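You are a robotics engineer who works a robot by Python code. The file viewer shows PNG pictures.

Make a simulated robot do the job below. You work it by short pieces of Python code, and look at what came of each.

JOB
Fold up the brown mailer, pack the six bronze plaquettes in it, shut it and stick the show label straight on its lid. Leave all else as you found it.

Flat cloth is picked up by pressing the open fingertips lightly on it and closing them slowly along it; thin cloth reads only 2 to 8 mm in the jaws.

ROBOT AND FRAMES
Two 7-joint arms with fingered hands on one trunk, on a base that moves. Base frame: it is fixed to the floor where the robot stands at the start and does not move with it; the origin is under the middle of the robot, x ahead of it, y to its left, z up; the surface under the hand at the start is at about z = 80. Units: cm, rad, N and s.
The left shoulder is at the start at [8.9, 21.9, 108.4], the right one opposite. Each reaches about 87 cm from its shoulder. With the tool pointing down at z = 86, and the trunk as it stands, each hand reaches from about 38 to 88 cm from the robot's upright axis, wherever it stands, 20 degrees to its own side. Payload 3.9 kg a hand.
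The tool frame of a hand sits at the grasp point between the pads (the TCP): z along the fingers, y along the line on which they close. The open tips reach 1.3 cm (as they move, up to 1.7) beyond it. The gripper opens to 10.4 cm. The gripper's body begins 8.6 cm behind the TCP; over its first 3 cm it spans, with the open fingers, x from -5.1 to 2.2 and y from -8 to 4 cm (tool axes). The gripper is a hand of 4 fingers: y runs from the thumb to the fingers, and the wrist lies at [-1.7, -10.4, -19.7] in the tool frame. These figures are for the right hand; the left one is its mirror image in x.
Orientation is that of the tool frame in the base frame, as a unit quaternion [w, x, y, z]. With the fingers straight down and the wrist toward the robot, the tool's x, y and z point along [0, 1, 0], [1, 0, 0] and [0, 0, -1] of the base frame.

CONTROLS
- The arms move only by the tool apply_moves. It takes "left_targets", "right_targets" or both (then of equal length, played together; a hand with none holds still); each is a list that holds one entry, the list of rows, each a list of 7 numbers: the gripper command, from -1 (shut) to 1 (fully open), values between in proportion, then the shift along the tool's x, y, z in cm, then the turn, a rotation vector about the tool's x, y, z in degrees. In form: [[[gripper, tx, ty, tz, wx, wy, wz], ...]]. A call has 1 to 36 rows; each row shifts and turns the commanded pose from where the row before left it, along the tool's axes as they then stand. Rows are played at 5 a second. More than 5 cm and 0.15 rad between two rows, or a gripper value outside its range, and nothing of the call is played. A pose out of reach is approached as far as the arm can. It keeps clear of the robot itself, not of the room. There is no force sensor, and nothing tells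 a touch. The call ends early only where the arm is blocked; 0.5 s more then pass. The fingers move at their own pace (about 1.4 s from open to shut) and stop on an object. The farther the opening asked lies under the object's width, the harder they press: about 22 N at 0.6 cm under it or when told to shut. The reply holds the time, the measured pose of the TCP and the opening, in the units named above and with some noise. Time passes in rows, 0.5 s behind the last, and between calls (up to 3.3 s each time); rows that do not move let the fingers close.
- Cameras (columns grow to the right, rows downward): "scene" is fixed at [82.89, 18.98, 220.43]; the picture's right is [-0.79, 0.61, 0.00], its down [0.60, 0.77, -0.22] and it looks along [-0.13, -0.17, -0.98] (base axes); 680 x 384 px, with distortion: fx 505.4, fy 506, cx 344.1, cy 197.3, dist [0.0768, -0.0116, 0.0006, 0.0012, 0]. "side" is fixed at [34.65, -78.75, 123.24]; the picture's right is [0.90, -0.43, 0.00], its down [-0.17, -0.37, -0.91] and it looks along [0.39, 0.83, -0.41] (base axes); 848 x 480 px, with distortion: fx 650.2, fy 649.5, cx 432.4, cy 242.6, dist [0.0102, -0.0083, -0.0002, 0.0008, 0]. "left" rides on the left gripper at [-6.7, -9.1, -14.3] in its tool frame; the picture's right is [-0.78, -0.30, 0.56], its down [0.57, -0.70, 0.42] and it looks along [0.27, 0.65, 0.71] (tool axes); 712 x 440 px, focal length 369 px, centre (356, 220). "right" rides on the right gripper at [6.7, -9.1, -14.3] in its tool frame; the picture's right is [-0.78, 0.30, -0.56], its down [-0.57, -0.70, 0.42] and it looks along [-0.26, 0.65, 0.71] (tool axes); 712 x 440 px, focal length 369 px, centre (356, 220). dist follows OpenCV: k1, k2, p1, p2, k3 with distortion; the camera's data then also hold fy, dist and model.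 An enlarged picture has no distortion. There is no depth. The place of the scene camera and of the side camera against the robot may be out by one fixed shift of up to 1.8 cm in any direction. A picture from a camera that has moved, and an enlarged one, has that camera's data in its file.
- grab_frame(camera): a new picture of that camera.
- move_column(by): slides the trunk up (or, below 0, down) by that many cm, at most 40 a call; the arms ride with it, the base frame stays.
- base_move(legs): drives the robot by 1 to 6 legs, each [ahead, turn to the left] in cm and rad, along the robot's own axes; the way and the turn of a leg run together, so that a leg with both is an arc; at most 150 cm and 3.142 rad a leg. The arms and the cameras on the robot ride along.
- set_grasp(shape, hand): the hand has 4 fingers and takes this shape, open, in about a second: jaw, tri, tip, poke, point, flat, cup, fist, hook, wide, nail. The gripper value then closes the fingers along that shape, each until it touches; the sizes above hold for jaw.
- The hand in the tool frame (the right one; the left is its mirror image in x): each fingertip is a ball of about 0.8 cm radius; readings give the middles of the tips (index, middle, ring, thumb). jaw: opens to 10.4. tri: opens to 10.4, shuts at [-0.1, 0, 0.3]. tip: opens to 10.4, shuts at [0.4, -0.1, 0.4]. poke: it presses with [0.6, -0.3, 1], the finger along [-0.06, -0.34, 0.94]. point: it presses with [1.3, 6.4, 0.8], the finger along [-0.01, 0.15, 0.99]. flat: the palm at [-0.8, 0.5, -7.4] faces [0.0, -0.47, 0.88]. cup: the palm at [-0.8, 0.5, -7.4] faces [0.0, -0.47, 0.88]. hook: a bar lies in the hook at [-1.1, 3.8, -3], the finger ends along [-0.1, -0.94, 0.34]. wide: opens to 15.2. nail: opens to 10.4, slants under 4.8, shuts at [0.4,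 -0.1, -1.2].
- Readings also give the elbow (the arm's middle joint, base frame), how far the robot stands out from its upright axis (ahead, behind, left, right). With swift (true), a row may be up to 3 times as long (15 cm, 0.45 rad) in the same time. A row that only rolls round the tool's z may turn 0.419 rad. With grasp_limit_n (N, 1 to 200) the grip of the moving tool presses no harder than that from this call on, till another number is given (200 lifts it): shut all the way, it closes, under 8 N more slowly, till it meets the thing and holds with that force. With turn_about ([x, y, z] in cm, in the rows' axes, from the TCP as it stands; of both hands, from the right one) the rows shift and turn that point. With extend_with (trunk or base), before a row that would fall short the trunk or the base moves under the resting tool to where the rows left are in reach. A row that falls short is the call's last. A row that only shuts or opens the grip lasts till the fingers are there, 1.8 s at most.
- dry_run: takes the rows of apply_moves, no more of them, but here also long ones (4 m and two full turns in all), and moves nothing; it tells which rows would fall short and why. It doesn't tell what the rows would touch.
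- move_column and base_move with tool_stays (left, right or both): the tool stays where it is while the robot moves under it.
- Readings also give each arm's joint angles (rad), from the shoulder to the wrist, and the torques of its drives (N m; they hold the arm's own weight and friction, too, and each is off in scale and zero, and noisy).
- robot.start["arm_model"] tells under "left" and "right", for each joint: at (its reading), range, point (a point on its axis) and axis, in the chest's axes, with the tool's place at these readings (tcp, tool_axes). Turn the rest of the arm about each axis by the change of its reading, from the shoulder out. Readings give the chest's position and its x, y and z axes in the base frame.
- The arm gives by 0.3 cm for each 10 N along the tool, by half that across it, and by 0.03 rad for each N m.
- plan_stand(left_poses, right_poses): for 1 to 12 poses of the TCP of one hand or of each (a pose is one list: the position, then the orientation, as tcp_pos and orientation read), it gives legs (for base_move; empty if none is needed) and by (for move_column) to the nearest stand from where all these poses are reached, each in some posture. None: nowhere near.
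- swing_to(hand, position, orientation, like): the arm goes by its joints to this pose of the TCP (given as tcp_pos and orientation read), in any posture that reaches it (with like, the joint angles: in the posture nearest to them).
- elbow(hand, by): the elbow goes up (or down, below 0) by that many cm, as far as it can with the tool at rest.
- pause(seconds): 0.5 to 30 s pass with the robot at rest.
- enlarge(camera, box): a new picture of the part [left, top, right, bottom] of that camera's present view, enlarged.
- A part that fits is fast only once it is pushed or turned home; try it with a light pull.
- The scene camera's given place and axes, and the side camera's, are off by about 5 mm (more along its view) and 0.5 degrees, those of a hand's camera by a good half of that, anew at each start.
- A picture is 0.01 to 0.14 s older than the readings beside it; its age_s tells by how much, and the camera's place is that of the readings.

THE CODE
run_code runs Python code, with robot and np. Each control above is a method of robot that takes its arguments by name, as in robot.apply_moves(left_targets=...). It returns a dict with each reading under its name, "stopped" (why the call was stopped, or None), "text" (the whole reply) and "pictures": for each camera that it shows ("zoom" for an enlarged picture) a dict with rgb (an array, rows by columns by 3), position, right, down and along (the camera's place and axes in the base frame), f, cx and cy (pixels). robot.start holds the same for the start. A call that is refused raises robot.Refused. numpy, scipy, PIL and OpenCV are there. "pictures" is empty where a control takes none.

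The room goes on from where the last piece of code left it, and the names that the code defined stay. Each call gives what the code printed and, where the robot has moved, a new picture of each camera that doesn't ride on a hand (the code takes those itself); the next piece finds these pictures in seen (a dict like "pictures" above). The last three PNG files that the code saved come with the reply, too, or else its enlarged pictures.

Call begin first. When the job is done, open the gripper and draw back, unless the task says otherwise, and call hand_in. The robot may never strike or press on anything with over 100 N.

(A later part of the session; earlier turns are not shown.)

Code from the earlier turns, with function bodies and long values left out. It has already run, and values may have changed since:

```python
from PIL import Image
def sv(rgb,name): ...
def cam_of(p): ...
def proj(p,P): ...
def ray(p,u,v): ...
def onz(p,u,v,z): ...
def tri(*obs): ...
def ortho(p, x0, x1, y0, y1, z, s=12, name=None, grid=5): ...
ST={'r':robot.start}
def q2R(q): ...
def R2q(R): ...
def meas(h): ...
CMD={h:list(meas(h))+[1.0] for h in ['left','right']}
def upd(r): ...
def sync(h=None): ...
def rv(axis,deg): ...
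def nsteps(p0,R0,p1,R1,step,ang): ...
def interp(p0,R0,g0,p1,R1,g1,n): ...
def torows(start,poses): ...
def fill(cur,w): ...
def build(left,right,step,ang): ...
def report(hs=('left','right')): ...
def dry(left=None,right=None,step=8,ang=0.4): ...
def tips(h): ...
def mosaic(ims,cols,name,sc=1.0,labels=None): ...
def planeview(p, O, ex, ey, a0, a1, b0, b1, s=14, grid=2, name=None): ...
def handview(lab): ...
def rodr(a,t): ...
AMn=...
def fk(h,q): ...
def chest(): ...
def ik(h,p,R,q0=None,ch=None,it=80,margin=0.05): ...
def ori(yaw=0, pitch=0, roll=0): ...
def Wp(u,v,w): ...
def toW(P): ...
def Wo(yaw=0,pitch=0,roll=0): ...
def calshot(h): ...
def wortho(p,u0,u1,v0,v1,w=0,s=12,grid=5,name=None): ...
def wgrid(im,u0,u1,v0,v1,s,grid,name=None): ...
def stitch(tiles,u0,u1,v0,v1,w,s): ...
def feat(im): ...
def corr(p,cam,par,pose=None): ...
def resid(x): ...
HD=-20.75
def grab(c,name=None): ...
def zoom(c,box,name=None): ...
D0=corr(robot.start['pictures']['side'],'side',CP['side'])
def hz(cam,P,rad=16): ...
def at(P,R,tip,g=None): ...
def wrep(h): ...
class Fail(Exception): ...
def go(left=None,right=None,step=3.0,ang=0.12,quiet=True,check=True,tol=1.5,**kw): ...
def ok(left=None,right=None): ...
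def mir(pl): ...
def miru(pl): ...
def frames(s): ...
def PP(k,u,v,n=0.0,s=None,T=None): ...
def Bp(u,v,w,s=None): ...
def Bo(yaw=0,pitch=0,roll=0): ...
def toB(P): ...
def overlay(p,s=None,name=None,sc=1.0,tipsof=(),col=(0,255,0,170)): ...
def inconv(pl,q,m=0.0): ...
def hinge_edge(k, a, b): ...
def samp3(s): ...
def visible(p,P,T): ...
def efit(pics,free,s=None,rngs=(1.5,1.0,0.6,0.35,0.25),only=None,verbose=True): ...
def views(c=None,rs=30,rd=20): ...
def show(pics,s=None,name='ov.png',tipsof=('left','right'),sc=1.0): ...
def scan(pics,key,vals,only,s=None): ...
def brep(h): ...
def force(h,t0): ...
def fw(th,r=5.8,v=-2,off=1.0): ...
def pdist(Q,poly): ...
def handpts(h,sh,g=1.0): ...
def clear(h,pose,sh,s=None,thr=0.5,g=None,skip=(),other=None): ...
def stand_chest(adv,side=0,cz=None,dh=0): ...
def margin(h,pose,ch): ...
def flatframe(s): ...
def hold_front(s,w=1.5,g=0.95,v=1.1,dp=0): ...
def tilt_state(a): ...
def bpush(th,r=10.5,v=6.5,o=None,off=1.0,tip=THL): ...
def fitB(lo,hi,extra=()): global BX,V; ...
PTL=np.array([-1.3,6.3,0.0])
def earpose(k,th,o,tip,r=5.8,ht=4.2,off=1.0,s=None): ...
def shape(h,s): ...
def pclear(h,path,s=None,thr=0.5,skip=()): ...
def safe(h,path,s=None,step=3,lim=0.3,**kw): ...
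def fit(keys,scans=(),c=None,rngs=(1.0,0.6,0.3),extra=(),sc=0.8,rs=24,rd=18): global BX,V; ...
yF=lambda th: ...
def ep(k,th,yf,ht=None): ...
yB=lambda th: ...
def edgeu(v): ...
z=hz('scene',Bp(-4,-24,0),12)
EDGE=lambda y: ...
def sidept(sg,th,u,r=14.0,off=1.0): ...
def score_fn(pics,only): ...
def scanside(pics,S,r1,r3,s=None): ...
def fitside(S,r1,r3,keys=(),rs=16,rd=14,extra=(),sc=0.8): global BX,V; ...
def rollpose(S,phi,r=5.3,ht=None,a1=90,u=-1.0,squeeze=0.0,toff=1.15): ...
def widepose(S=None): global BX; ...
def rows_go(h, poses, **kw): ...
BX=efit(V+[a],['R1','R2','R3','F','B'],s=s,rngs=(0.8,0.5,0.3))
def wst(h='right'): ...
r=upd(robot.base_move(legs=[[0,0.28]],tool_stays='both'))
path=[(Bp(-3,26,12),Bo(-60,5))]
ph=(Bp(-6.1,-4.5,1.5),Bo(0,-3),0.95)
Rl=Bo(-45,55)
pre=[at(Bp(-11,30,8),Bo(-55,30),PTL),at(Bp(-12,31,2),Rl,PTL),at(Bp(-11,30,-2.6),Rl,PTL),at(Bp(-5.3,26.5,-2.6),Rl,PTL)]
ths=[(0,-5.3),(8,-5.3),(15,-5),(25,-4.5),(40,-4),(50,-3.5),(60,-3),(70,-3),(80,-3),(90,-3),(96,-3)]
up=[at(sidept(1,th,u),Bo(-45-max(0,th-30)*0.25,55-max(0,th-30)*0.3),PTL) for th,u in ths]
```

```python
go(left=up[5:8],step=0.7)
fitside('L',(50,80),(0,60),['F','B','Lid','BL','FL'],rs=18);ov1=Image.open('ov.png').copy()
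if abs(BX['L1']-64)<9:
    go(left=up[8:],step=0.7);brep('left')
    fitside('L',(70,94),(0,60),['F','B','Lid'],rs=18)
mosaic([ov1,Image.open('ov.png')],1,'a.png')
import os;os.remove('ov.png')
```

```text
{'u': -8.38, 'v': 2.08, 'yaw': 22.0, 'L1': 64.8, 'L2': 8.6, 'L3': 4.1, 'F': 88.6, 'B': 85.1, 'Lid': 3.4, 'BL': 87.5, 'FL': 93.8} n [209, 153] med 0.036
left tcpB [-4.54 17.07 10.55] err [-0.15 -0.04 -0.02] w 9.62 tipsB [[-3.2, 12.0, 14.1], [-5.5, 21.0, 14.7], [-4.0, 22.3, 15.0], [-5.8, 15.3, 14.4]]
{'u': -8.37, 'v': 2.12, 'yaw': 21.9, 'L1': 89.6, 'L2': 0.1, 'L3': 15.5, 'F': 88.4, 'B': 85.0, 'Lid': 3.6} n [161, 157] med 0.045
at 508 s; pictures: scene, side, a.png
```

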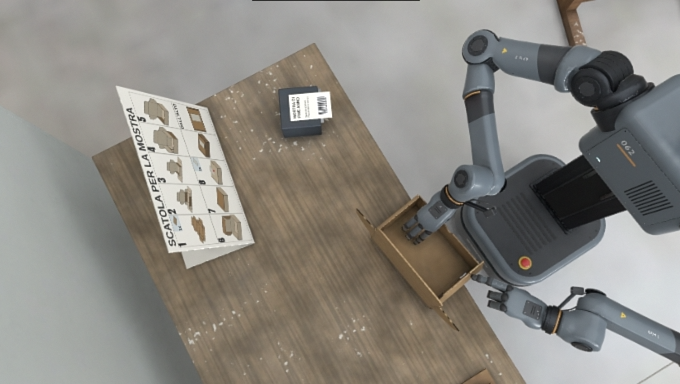

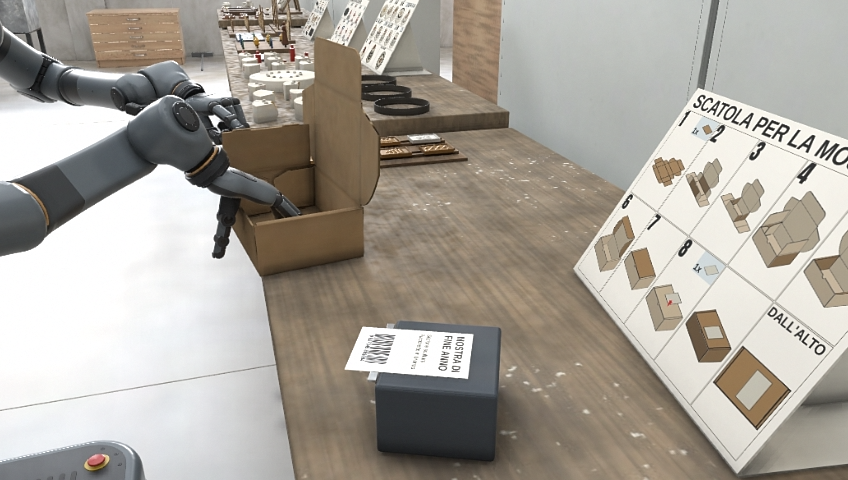

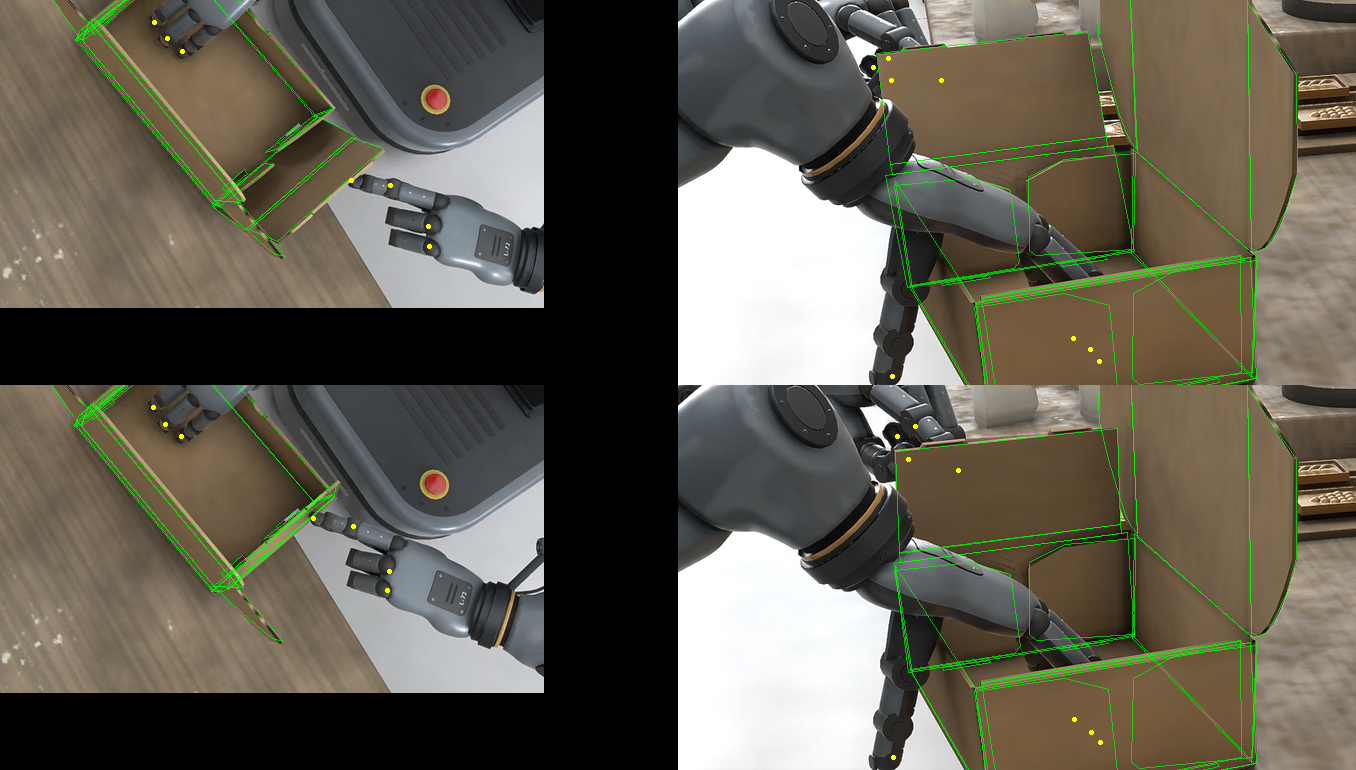

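```python
go(left=[at(sidept(1,th,-3),Bo(-58,38),PTL) for th in (85,70,55,42)]+[at(Bp(-4,31,14),Bo(-65,30),PTL)],step=1.5)
shape('left','jaw')
fitside('L',(40,80),(0,40),['F','B','Lid'],rs=18)
p0=rollpose('L',0,a1=44)[0]
pre=[(p0[0]+Bp(0,3,2.5)-Bp(0,0,0),p0[1],p0[2]),p0]
print(pclear('left',pre))
path=[rollpose('L',ph,a1=a)[0] for a,ph in [(55,0),(65,5),(75,10),(85,18),(90,30),(90,45),(90,60),(90,75)]]
print(ok(left=pre+path+[rollpose('L',ph)[0] for ph in (90,120,150,180)]))
for phi in (75,90,130,180):
    ps,st,pt=rollpose('L',phi);print(phi,clear('left',ps,'jaw',st,other=('right',CMD['right'],'jaw')))
safe('left',pre,step=2,lim=0)
go(left=path,step=0.7);brep('left')
fitside('L',(84,94),(50,110),['F','B','Lid'],rs=18)
```

```text
{'u': -8.37, 'v': 2.16, 'yaw': 22.0, 'L1': 54.4, 'L2': 0.4, 'L3': -0.4, 'F': 88.4, 'B': 85.2, 'Lid': 3.4} n [210, 152] med 0.035
{}
OK
75 {'midTip-L3': 0.1, 'idxTip-L3': 0.1, 'ringTip-L3': 0.4}
90 {'midTip-L3': 0.1, 'idxTip-L3': 0.1, 'thTip-L1': 0.3, 'ringTip-L3': 0.4}
130 {'midTip-L3': 0.1, 'idxTip-L3': 0.1, 'thTip-L1': 0.2, 'ringTip-L3': 0.3}
180 {'idxTip-FL': 0.1, 'ringTip-L3': 0.1, 'midTip-L3': 0.1, 'idxTip-L3': 0.1, 'midTip-FL': 0.2, 'thTip-L1': 0.2}
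left tcpB [-1.16 10.95  8.69] err [-0.16  0.07  0.06] w 7.35 tipsB [[-2.3, 7.3, 11.2], [-0.1, 7.1, 11.3], [2.1, 7.5, 11.4], [-1.2, 14.3, 5.7]]
{'u': -8.35, 'v': 2.2, 'yaw': 21.9, 'L1': 91.4, 'L2': 41.8, 'L3': 25.7, 'F': 88.2, 'B': 85.1, 'Lid': 3.5} n [131, 156] med 0.032
at 525 s; pictures: scene, side, ov.png
```

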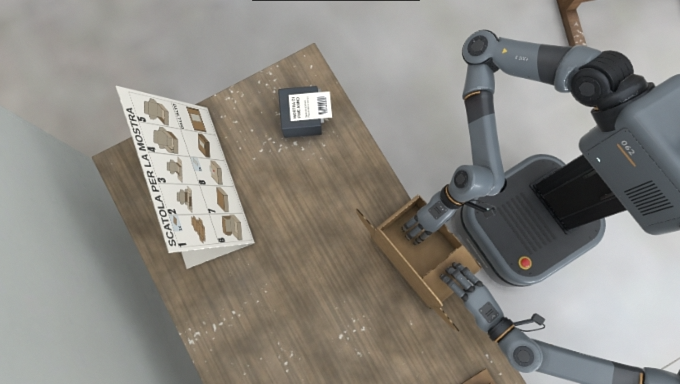

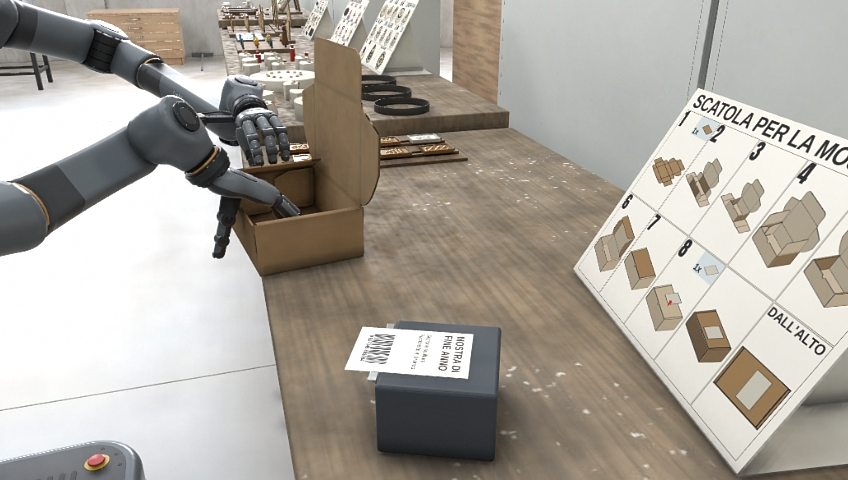

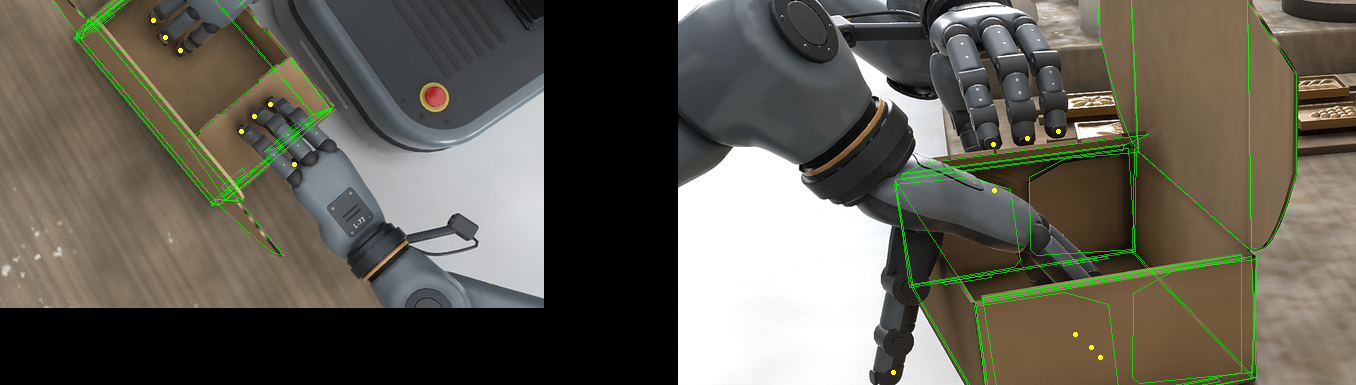

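```python
go(left=[rollpose('L',ph)[0] for ph in (82,90)],step=0.7)
rows_go('left',[rollpose('L',ph)[0] for ph in (98,106,114,122,130)],grasp_limit_n=200);wst('left')
a=hz('scene',Bp(0,10,4),9)
rows_go('left',[rollpose('L',ph,toff=1.2)[0] for ph in (138,146,153,160)]);wst('left')
b=hz('scene',Bp(0,10,4),9);c=hz('side',Bp(0,10,4),10)
mosaic([a['rgb'],b['rgb'],c['rgb'],grab('right')['rgb']],2,'a.png',0.8)
```

```text
4.74 [[-2.19, 7.04, 5.9], [-0.07, 6.86, 5.94], [2.04, 7.31, 6.21], [-1.2, 12.93, 4.46]] err [-0.17 -0.14  0.13]
3.35 [[-2.04, 8.74, 3.89], [0.01, 8.72, 4.0], [2.05, 8.8, 4.29], [-1.09, 13.18, 3.82]] err [-0.16  0.    0.29]
at 530 s; pictures: scene, side, a.png
```

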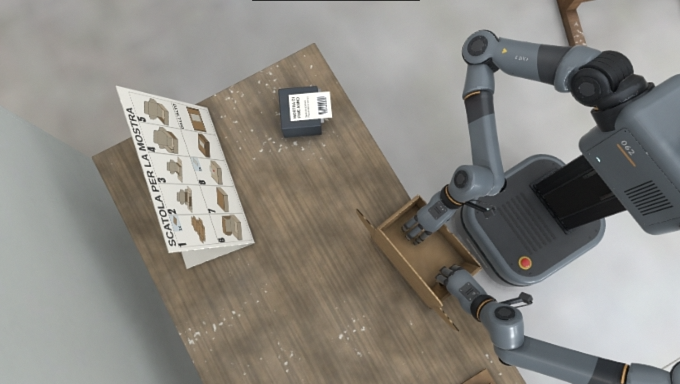

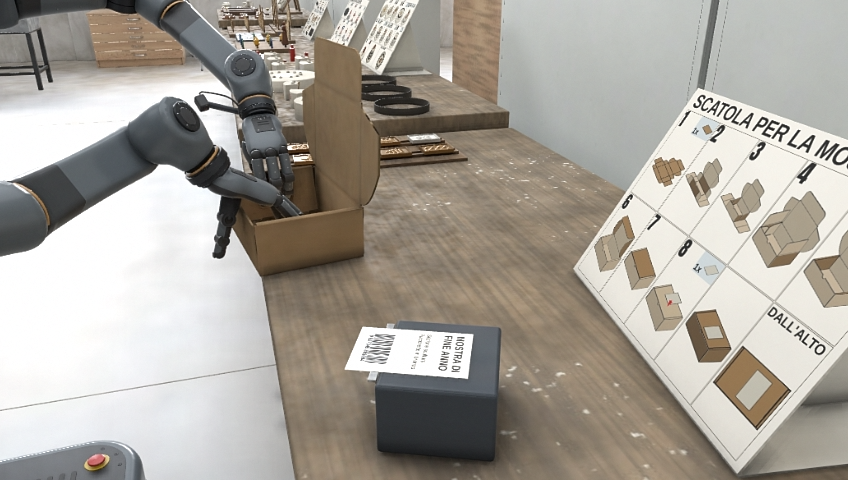

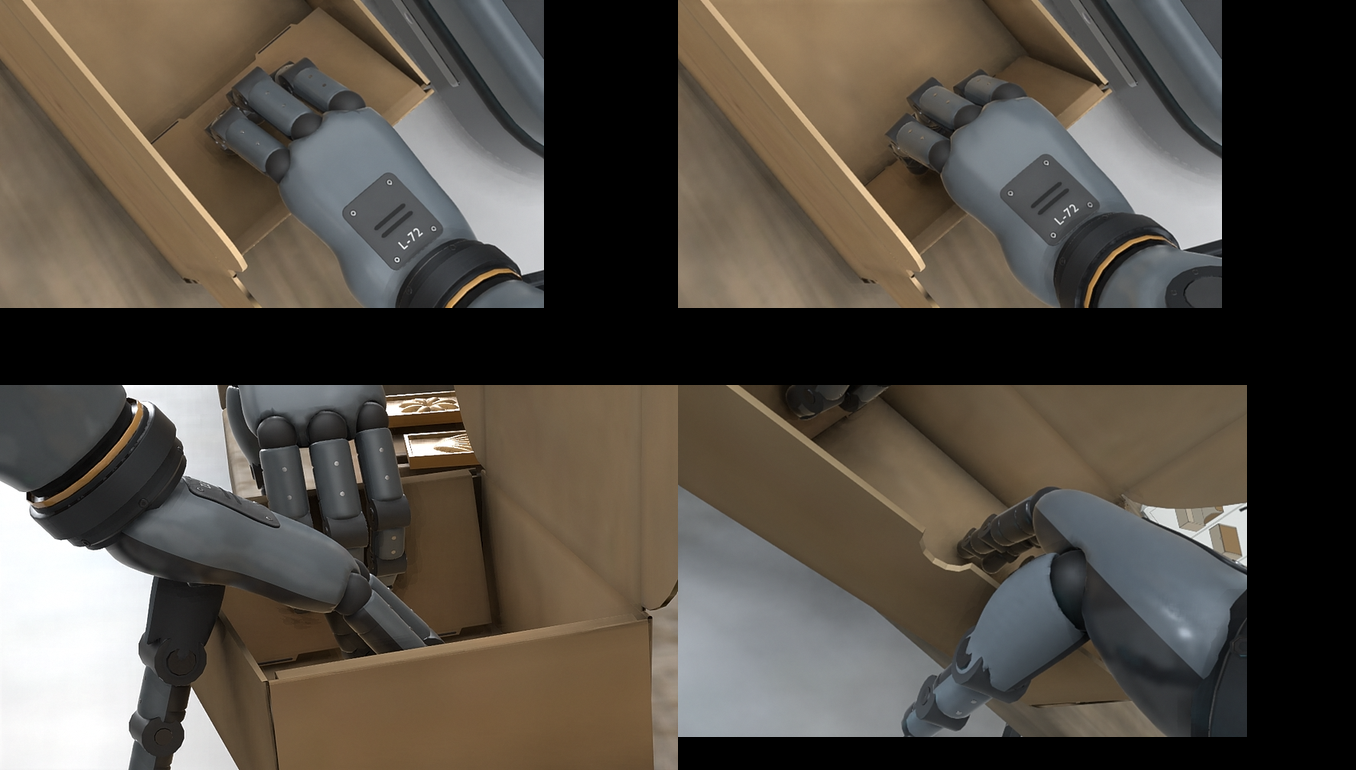

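```python
go(left=[(Bp(-1,11.3,3.3),Bo(-90,0),-0.33)]);go(left=[(None,)]);wst('left')
go(left=[(Bp(-1,11.2,1.85),)],step=0.5);wst('left')
go(left=[(Bp(-1,11.6,1.85),None,-1)]);go(left=[(None,)]);wst('left')
go(left=[(Bp(-1,12.0,2.4),)],step=0.2);wst('left')
go(left=[(Bp(-1,12.1,2.6),)],step=0.2);upd(robot.pause(seconds=1));wst('left')
b=hz('scene',Bp(0,10,4),9);c=hz('side',Bp(0,10,4),10)
mosaic([b['rgb'],c['rgb']],2,'a.png',0.8)
```

```text
3.36 [[-1.98, 8.55, 3.26], [-0.02, 8.32, 3.07], [2.11, 8.56, 3.48], [-1.08, 13.18, 3.24]] err [-0.11 -0.23  0.2 ]
3.16 [[-2.02, 8.62, 1.59], [-0.05, 8.52, 1.63], [2.13, 8.63, 2.03], [-1.07, 13.25, 1.79]] err [-0.09 -0.06  0.2 ]
2.13 [[-2.06, 9.79, 1.69], [-0.01, 9.63, 1.69], [2.02, 9.75, 2.07], [-1.16, 12.94, 1.74]] err [-0.12  0.08  0.11]
1.39 [[-2.01, 10.86, 1.9], [-0.01, 10.7, 1.93], [1.96, 10.59, 2.31], [-1.11, 12.89, 2.09]] err [-0.14  0.22 -0.2 ]
1.31 [[-1.85, 10.8, 2.14], [0.15, 10.64, 2.17], [2.13, 10.53, 2.56], [-0.94, 12.82, 2.33]] err [ 0.03  0.05 -0.16]
at 537 s; pictures: scene, side, a.png
```

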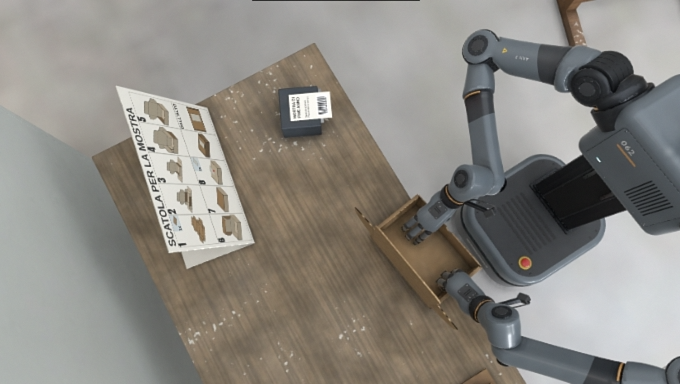

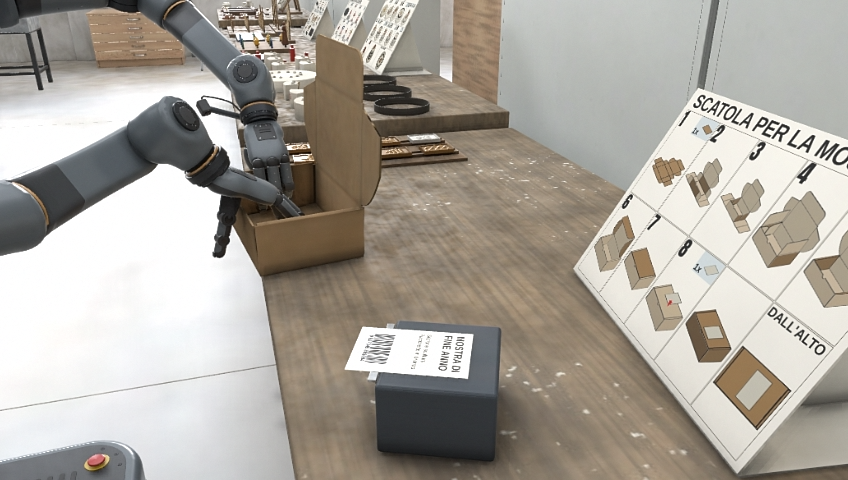

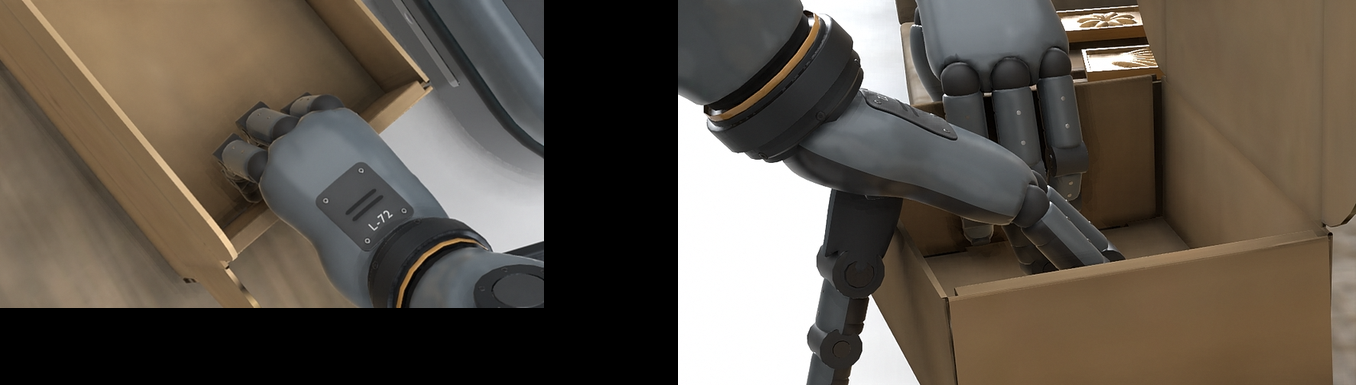

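```python
go(left=[(Bp(-1,12.0,1.9),)],step=0.2);upd(robot.pause(seconds=1));wst('left')
go(left=[(Bp(-1,11.9,2.2),None,-0.5)]);go(left=[(None,)]);wst('left')
go(left=[(Bp(-1,11.8,2.6),None,0.1)]);go(left=[(None,)]);go(left=[(Bp(-1,11.8,12),)],step=1.5)
BX.update(L1=90,L2=90,L3=90)
fit(['u','v','yaw','F','B','Lid','L1','L2','L3'],rs=16,rd=14)
b=grab('left');c=hz('side',Bp(0,10,4),9)
mosaic([b['rgb'],c['rgb']],2,'a.png',0.9)
```

```text
0.87 [[-1.75, 10.89, 1.82], [0.07, 10.61, 1.74], [2.15, 10.69, 2.12], [-0.99, 12.88, 1.87]] err [0.03 0.14 0.16]
2.75 [[-1.79, 10.01, 1.78], [0.2, 9.91, 1.8], [2.19, 9.81, 2.2], [-0.93, 14.15, 1.82]] err [ 0.07  0.01 -0.04]
{'u': -8.34, 'v': 2.2, 'yaw': 21.9, 'F': 88.6, 'B': 85.5, 'Lid': 3.0, 'L1': 91.5, 'L2': 100.1, 'L3': 77.8} n [151, 132] med 0.037
at 544 s; pictures: scene, side, ov.png, a.png
```

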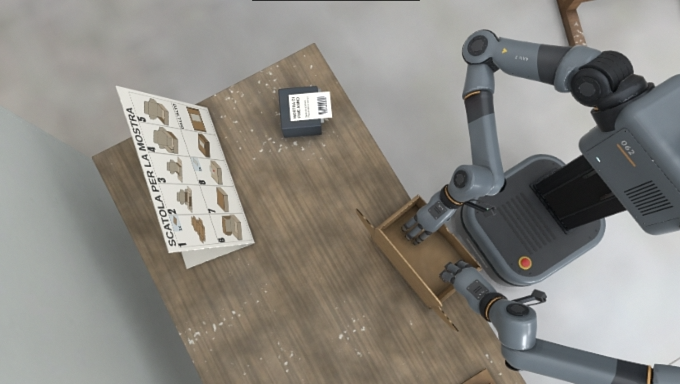

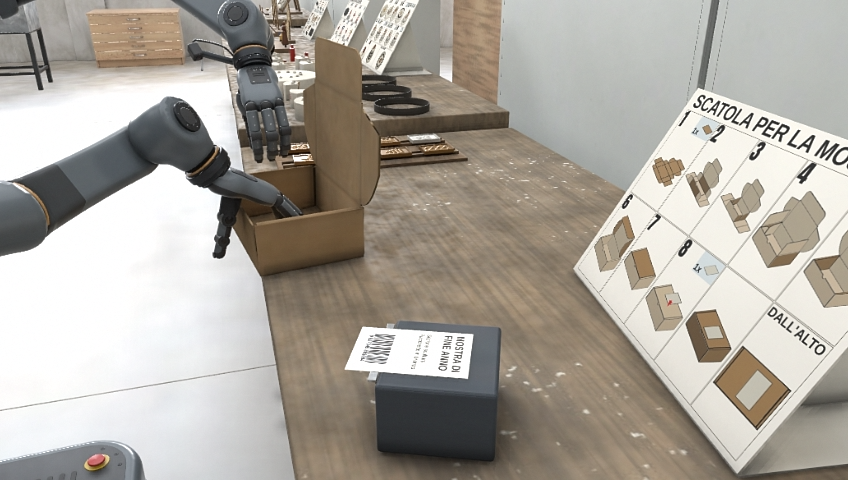

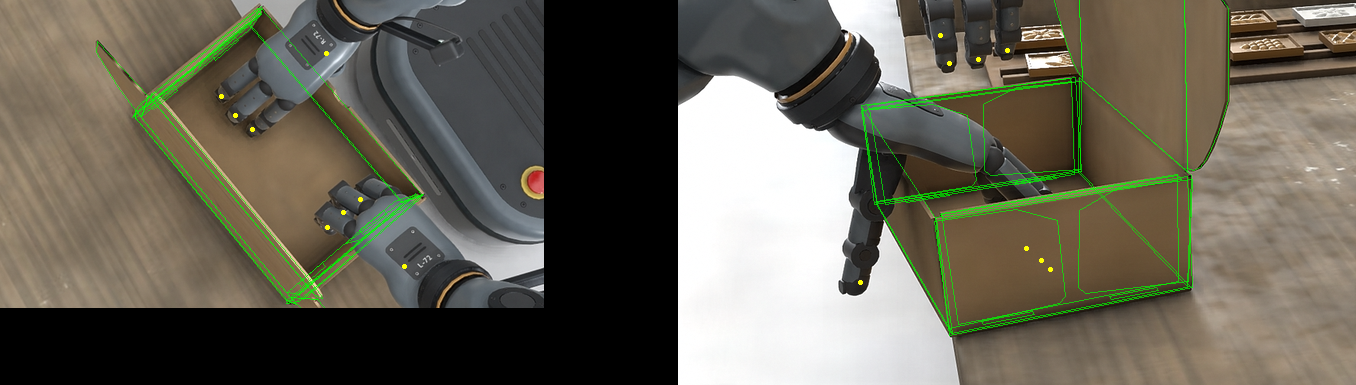

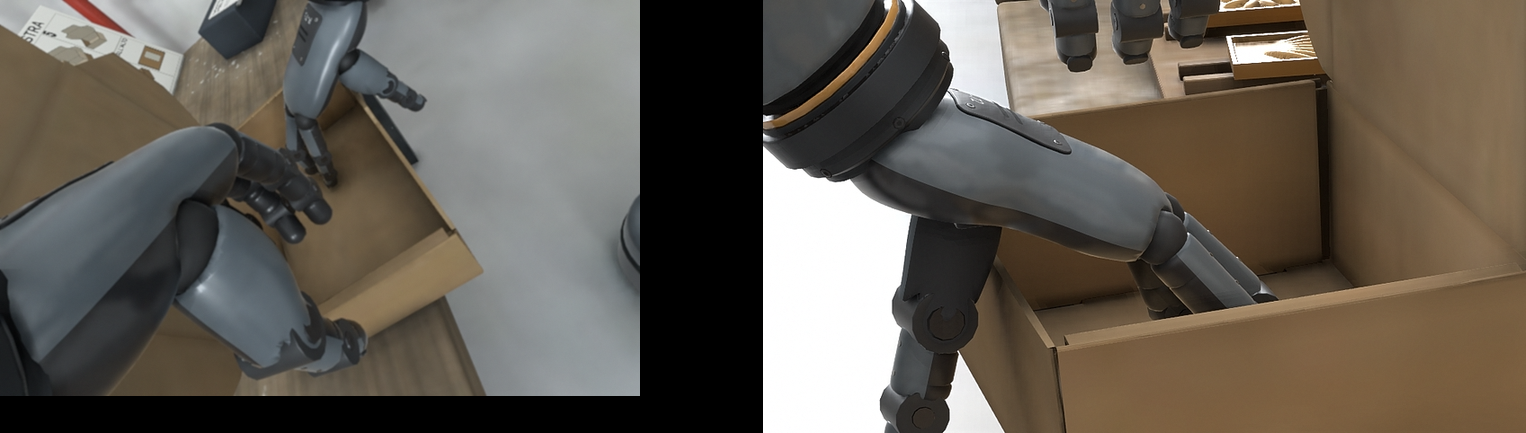

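```python
BX.update(L1=90.5,L2=90,L3=89.5)
go(right=[(CMD['right'][0]+[0,0,2.5],)],step=1);go(right=[(CMD['right'][0]+[0,0,9.5],)],step=2)
safe('right',[(Bp(-3,-10,13),Bo(45,0),0.3),(Bp(0,-12.1,12.5),Bo(90,0),-0.1)])
r=upd(robot.base_move(legs=[[9,0]],tool_stays='both'));print(r['stopped'],r['robot x, y, heading']);sync()
go(left=[(Bp(0,12.1,12),Bo(-90,0),-0.1)],right=[(Bp(0,-12.1,12),Bo(90,0),-0.1)])
go(left=[(Bp(0,12.1,5),)],right=[(Bp(0,-12.1,5),)],step=1.5)
go(left=[(None,None,-1)],right=[(None,None,-1)],grasp_limit_n=10);go(left=[(None,)],right=[(None,)]);wst('left');wst('right')
def carry(new,lift=0.6,hands=('left','right')):
    T0=frames(BX)['base'];T1=frames(new)['base'];P={}
    for h in hands:
        p,R,g=CMD[h];q=T1[0]@T0[0].T@(p-T0[1])+T1[1];Rn=T1[0]@T0[0].T@R
        P[h]=[(p+[0,0,lift],),(q+[0,0,lift],Rn),(q,)]
    go(**P,step=1.0,ang=0.04)
new=dict(BX);w=toW([67,21,80]);new.update(u=w[0],v=w[1],yaw=-9-HD)
carry(new);BX=new
go(left=[(None,None,-0.2)],right=[(None,None,-0.2)]);go(left=[(None,)],right=[(None,)])
go(left=[(CMD['left'][0]+[0,0,9],)],right=[(CMD['right'][0]+[0,0,9],)],step=1.5)
safe('right',[(Bp(-6,-30,18),Bo(55,0))])
safe('left',[(Bp(-6,28,20),Bo(-40,0))])
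fit(['u','v','yaw','F','B','Lid'],rngs=(2,1,0.6,0.3),rs=22);print(Bp(0,0,0))
```

```text
None [11.47, 35.91, -0.092]
0.85 [[-0.92, 10.55, 4.68], [0.95, 10.44, 4.59], [2.93, 10.6, 5.02], [-0.19, 12.78, 4.79]] err [-0.14 -0.08  0.01]
0.35 [[-0.78, -11.32, 4.54], [1.14, -11.18, 4.66], [3.01, -11.15, 5.07], [0.02, -13.35, 4.8]] err [ 0.02 -0.04  0.04]
{'u': 0.83, 'v': 6.12, 'yaw': 11.6, 'F': 89.1, 'B': 84.8, 'Lid': 3.7} n [228, 186] med 0.035
[67.07 20.8  80.  ]
at 570 s; pictures: scene, side, ov.png
```

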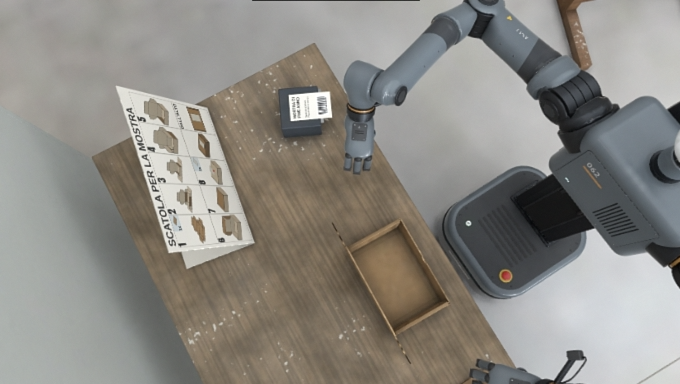

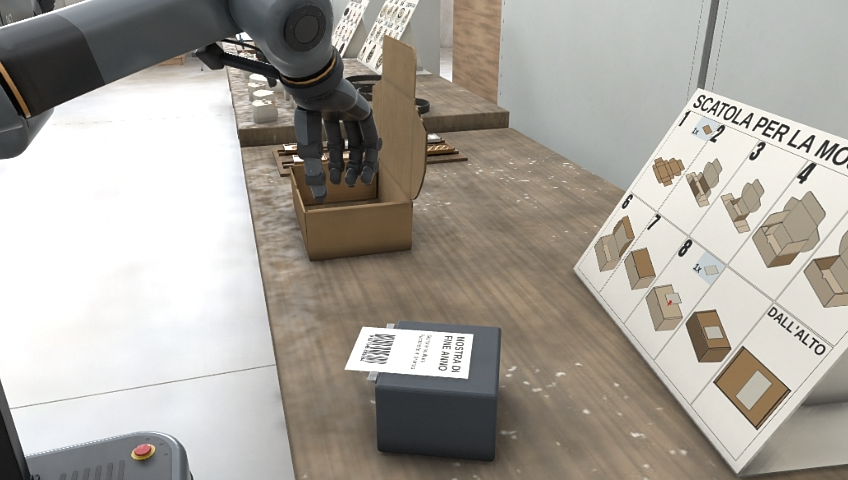

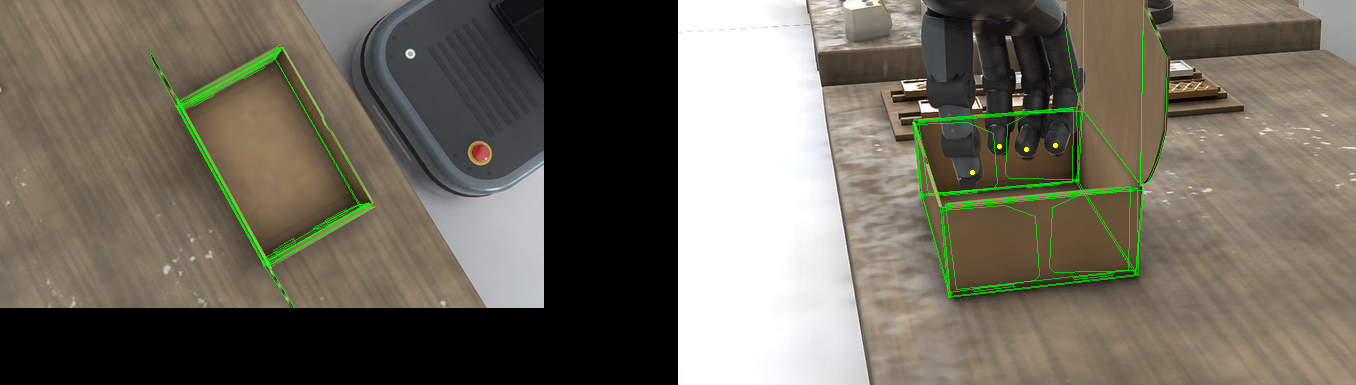

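```python
r=upd(robot.base_move(legs=[[7,0]],tool_stays='both'));print(r['stopped'],r['robot x, y, heading']);sync()
RK=[]
for pos,o in [((72,66,104),ori(-8,-25)),((86,64,102),ori(-8,-25)),((80,52,100),ori(25,-15))]:
    safe('left',[(np.array(pos,float),o,1.0)]);robot.pause(seconds=0.5);RK.append(grab('left'))
mosaic([p['rgb'] for p in RK],2,'a.png',1)
```

```text
None [18.2, 35.27, -0.086]
Traceback (most recent call last):
  File "code85", line 5, in <module>
    safe('left',[(np.array(pos,float),o,1.0)]);robot.pause(seconds=0.5);RK.append(grab('left'))
    ~~~~^^^^^^^^^^^^^^^^^^^^^^^^^^^^^^^^^^^^^^
  File "code43", line 13, in safe
    go(**{h:path},step=step,**kw)
    ~~^^^^^^^^^^^^^^^^^^^^^^^^^^^
  File "code16", line 9, in go
    if 'every row is in reach' not in r['text']: raise Fail(f'DRY n={len(idx)} '+r['text'].split('\n')[0]+' | '+' '.join(l for l in r['text'].split('\n')[1:] if 'short' in l))
                                                 ^^^^^^^^^^^^^^^^^^^^^^^^^^^^^^^^^^^^^^^^^^^^^^^^^^^^^^^^^^^^^^^^^^^^^^^^^^^^^^^^^^^^^^^^^^^^^^^^^^^^^^^^^^^^^^^^^^^^^^^^^^^^^^
Fail: DRY n=7 left hand would fall short: row 3, 4, 5, 6, 7 (row 3: joint 3, 7 at its end (1 is at the shoulder); short by 1.5 cm and 0.087 rad; another posture of the arm reaches the last pose; with extend_with the robot looks for a place from which the rows are in reach) |
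at 572 s; pictures: scene, side
```

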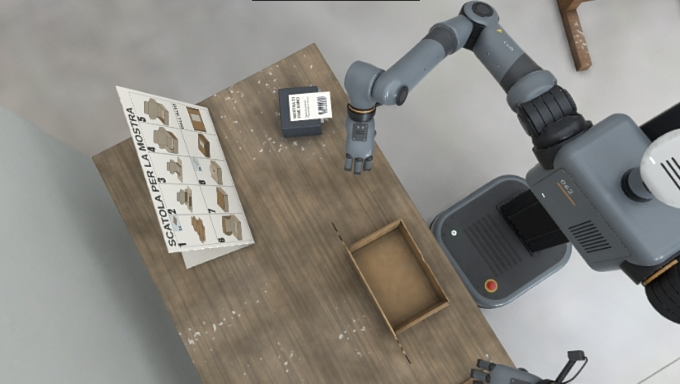

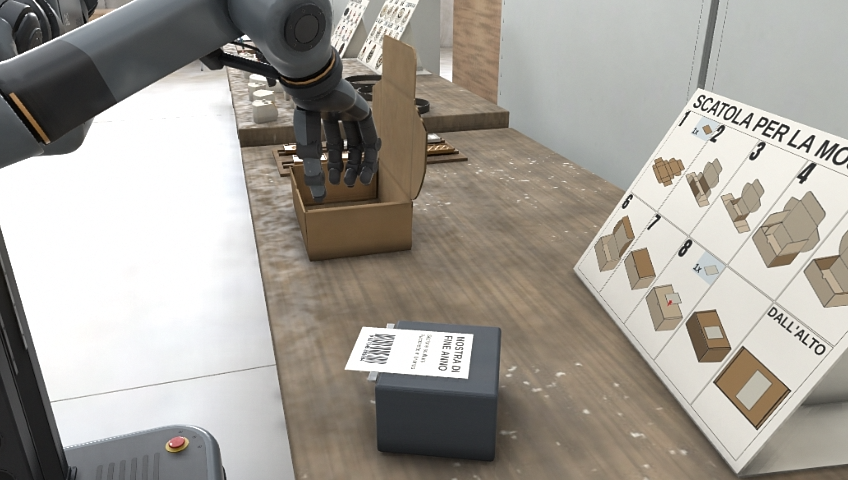

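```python
report();print(ST['r']['left_elbow'],ST['r']['right_elbow'],chest()[0])
r=upd(robot.elbow(hand='left',by=-12));print(r['stopped'],r['left_elbow'],r['left_joint angles'])
print(ok(left=[(np.array([72,66,104.]),ori(-8,-25))]))
```

```text
left tcp [ 64.89  49.7  100.23] err [0. 0. 0.] rot err [0. 0. 0.] w 4.18 q [ 2.11  1.82 -2.15  2.17 -1.18  0.71  2.9 ]
right tcp [56.3  -7.68 98.03] err [0. 0. 0.] rot err [0. 0. 0.] w 3.78 q [-0.36  1.25  0.66  2.15  1.83 -1.42 -0.55]
[35.88, 82.38, 125.68] [16.9, -14.85, 106.49] [ 18.36  35.48 113.63]
None [36.78, 84.08, 119.2] [0.641, 1.719, -0.525, 2.129, -1.283, 0.915, 3.004]
n=6 left hand would fall short: row 3, 4, 5, 6 (row 3: joint 3, 7 at its end (1 is at the shoulder); short by 2.9 cm and 0.14 rad; another posture of the arm reaches the last
at 575 s; pictures: scene, side
```

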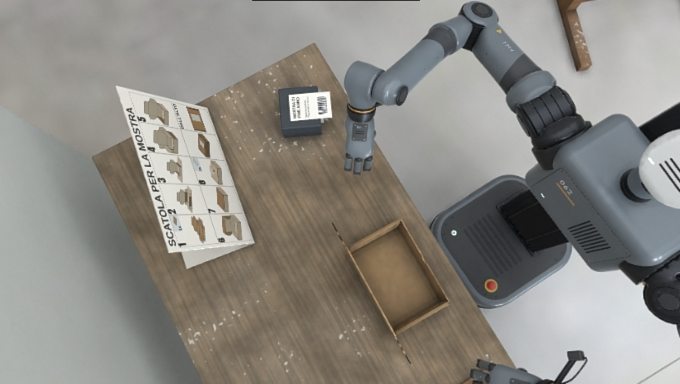

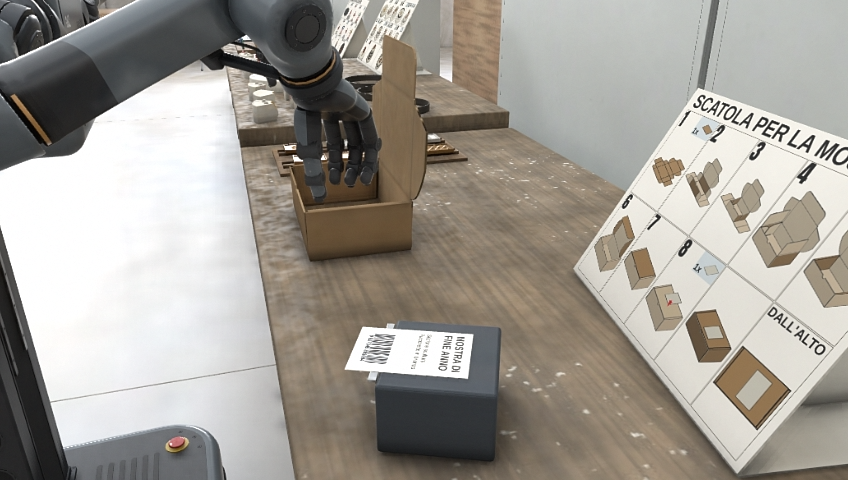

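```python
def swing(h,p,R,like=None):
    like=list(AMn[h]['at']) if like is None else list(like)
    r=upd(robot.swing_to(hand=h,position=[float(x) for x in p],orientation=R2q(R),like=[float(x) for x in like]))
    CMD[h][0],CMD[h][1]=np.array(p,float),R
    if r['stopped'] or np.linalg.norm(meas(h)[0]-p)>1: sync(h);print('swing stopped',r['stopped'])
    report([h])
p=np.array([68,68,116.]);print(ok(left=[(p,ori(-45,10))]))
safe('left',[(p,ori(-45,10))])
swing('left',p,ori(-20,0),[1.0,1.0,-0.5,1.9,1.1,-1.7,0.7])
RK=[]
for pos,o in [((72,66,104),ori(-8,-25)),((86,64,102),ori(-8,-25)),((80,54,100),ori(25,-15))]:
    safe('left',[(np.array(pos,float),o,1.0)]);robot.pause(seconds=0.5);RK.append(grab('left'))
mosaic([p['rgb'] for p in RK],2,'a.png',1)
```

```text
OK
left tcp [ 68.    67.97 116.11] err [ 0.   -0.03  0.11] rot err [ 0.2  0.1 -0. ] w 4.17 q [ 1.17  2.19 -0.76  2.16  2.09 -1.1   0.19]
at 593 s; pictures: scene, side, a.png
```

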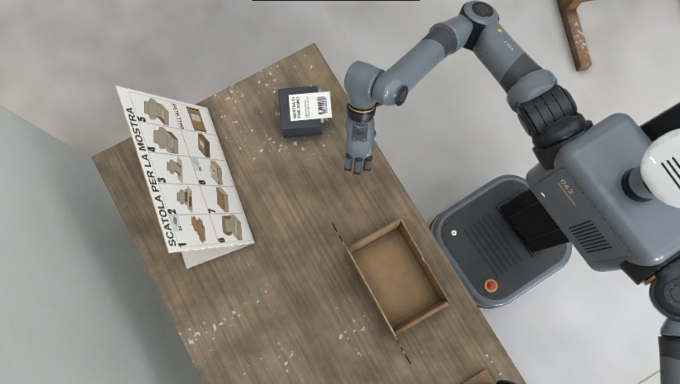

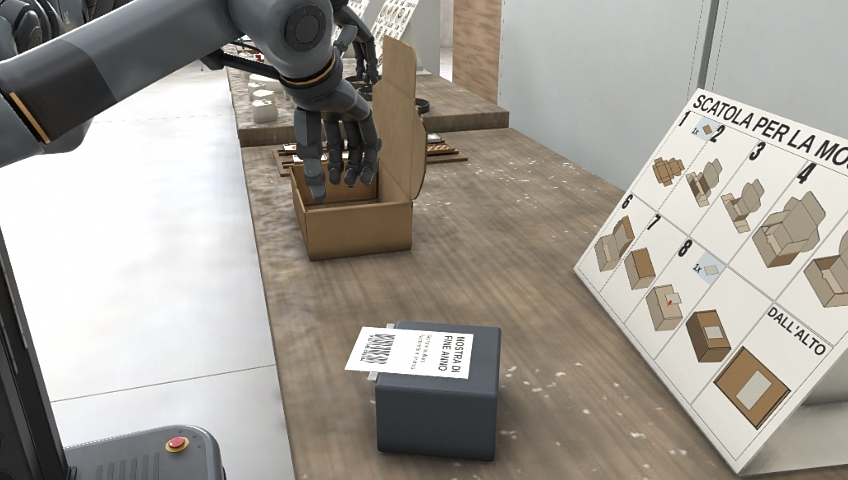

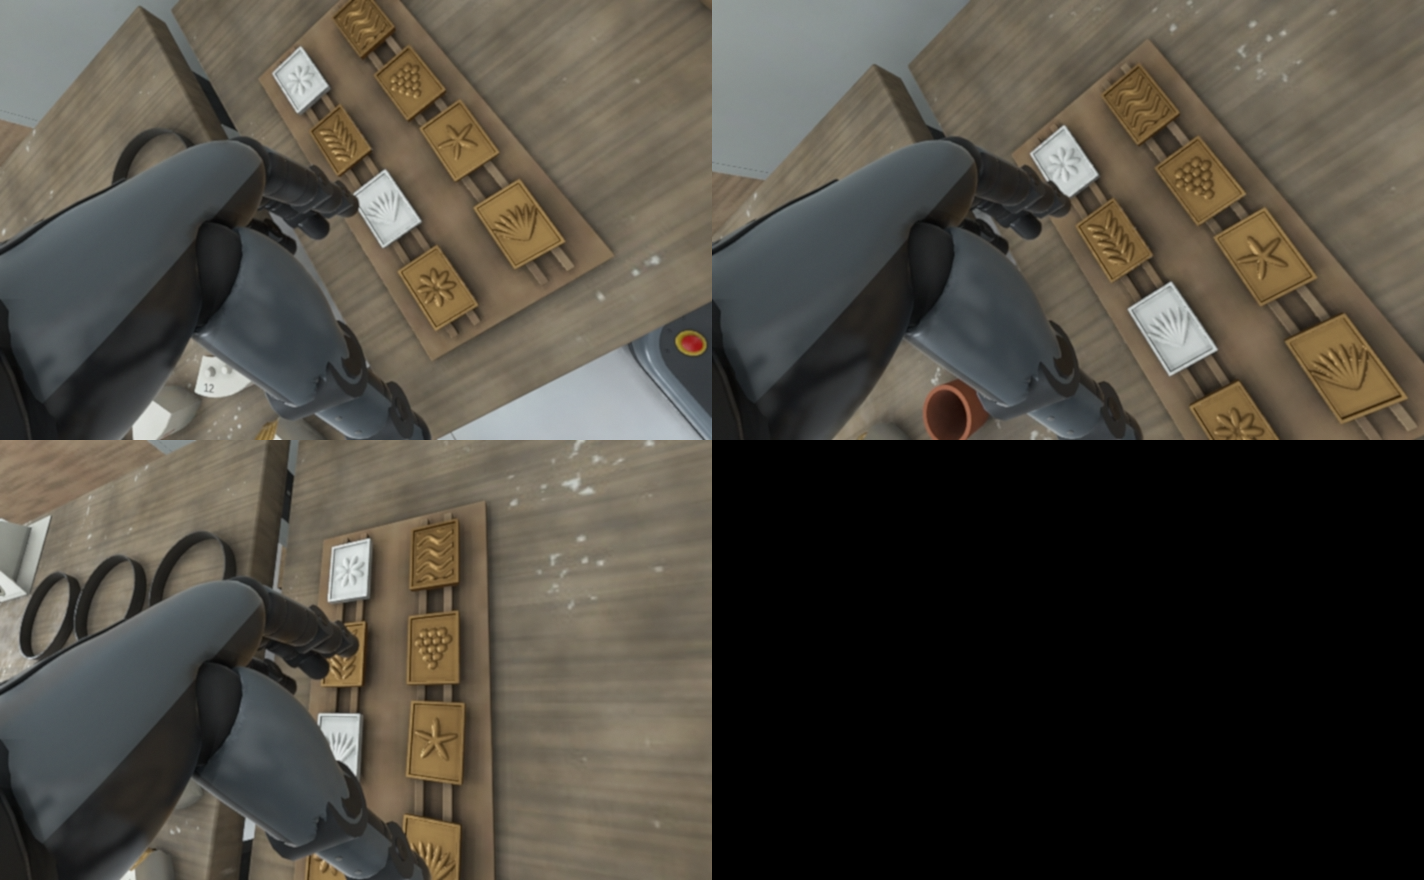

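```python
# top corners of the starfish and grapes plaquettes
for obs in [[(0,458,100),(1,1266-712,208),(2,464,702-440)],[(0,498,152),(1,1316-712,276),(2,461,784-440)],[(0,421,124),(1,1215-712,237),(2,412,701-440)]]:
    print(tri(*[(RK[i],u,v) for i,u,v in obs]))
ims=[ortho(p,60,110,44,80,82.6,16,grid=2) for p in RK]
mosaic(ims,3,'a.png',1)
```

```text
(array([83.71, 52.  , 83.02]), [0.32, 0.29, 0.16])
(array([76.89, 53.21, 82.97]), [0.2, 0.17, 0.04])
(array([84.49, 56.59, 83.66]), [0.07, 0.07, 0.06])
at 593 s; pictures: a.png
```

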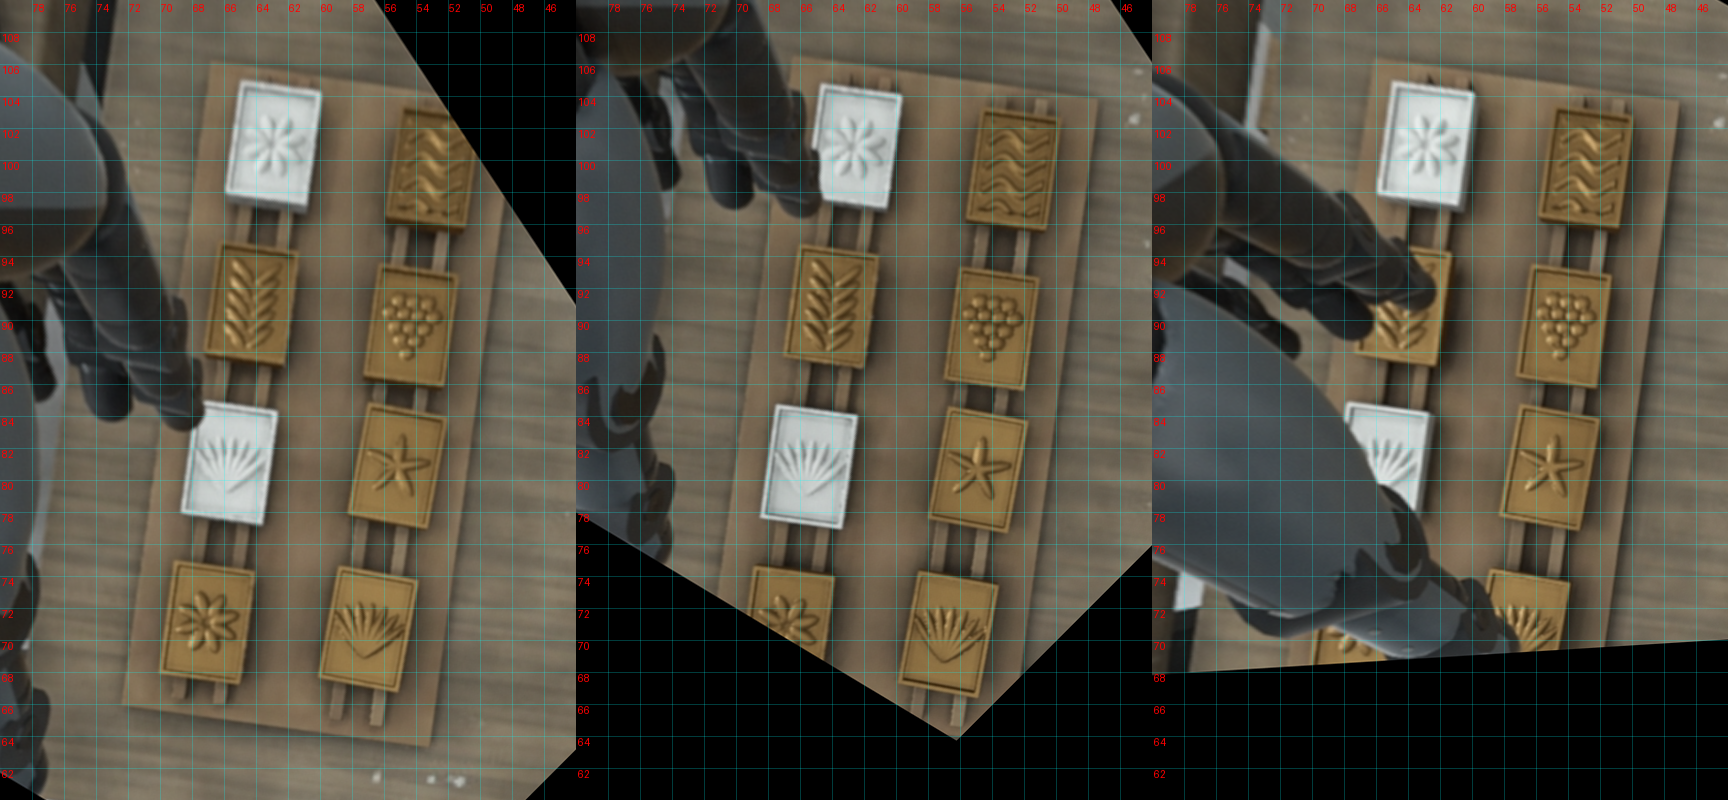

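```python
safe('right',[(np.array([52,-22,112.]),ori(30,0))])
safe('left',[(np.array([72,62,104.]),ori(-60,-10))])
z=zoom('side',[268,132,374,182],'a.png');print(z['f'],z['cx'],z['cy'])
for nm,(x,y),uv in [('shell near-left',(66.85,55.2),(293.7,161.2)),('shell far',(74.0,54.0),(327.2,159.4)),('bottom',(66.85,55.2),(293.9,164.9))]:
    d=ray(D0,*uv);t=((np.array([x,y])-D0['position'][:2])@d[:2])/(d[:2]@d[:2]);print(nm,D0['position']+t*d)
```

```text
5201.8 1315.2 926.0
shell near-left [66.61 55.26 82.57]
shell far [73.72 54.08 82.42]
bottom [66.58 55.26 81.74]
at 602 s; pictures: scene, side, a.png
```

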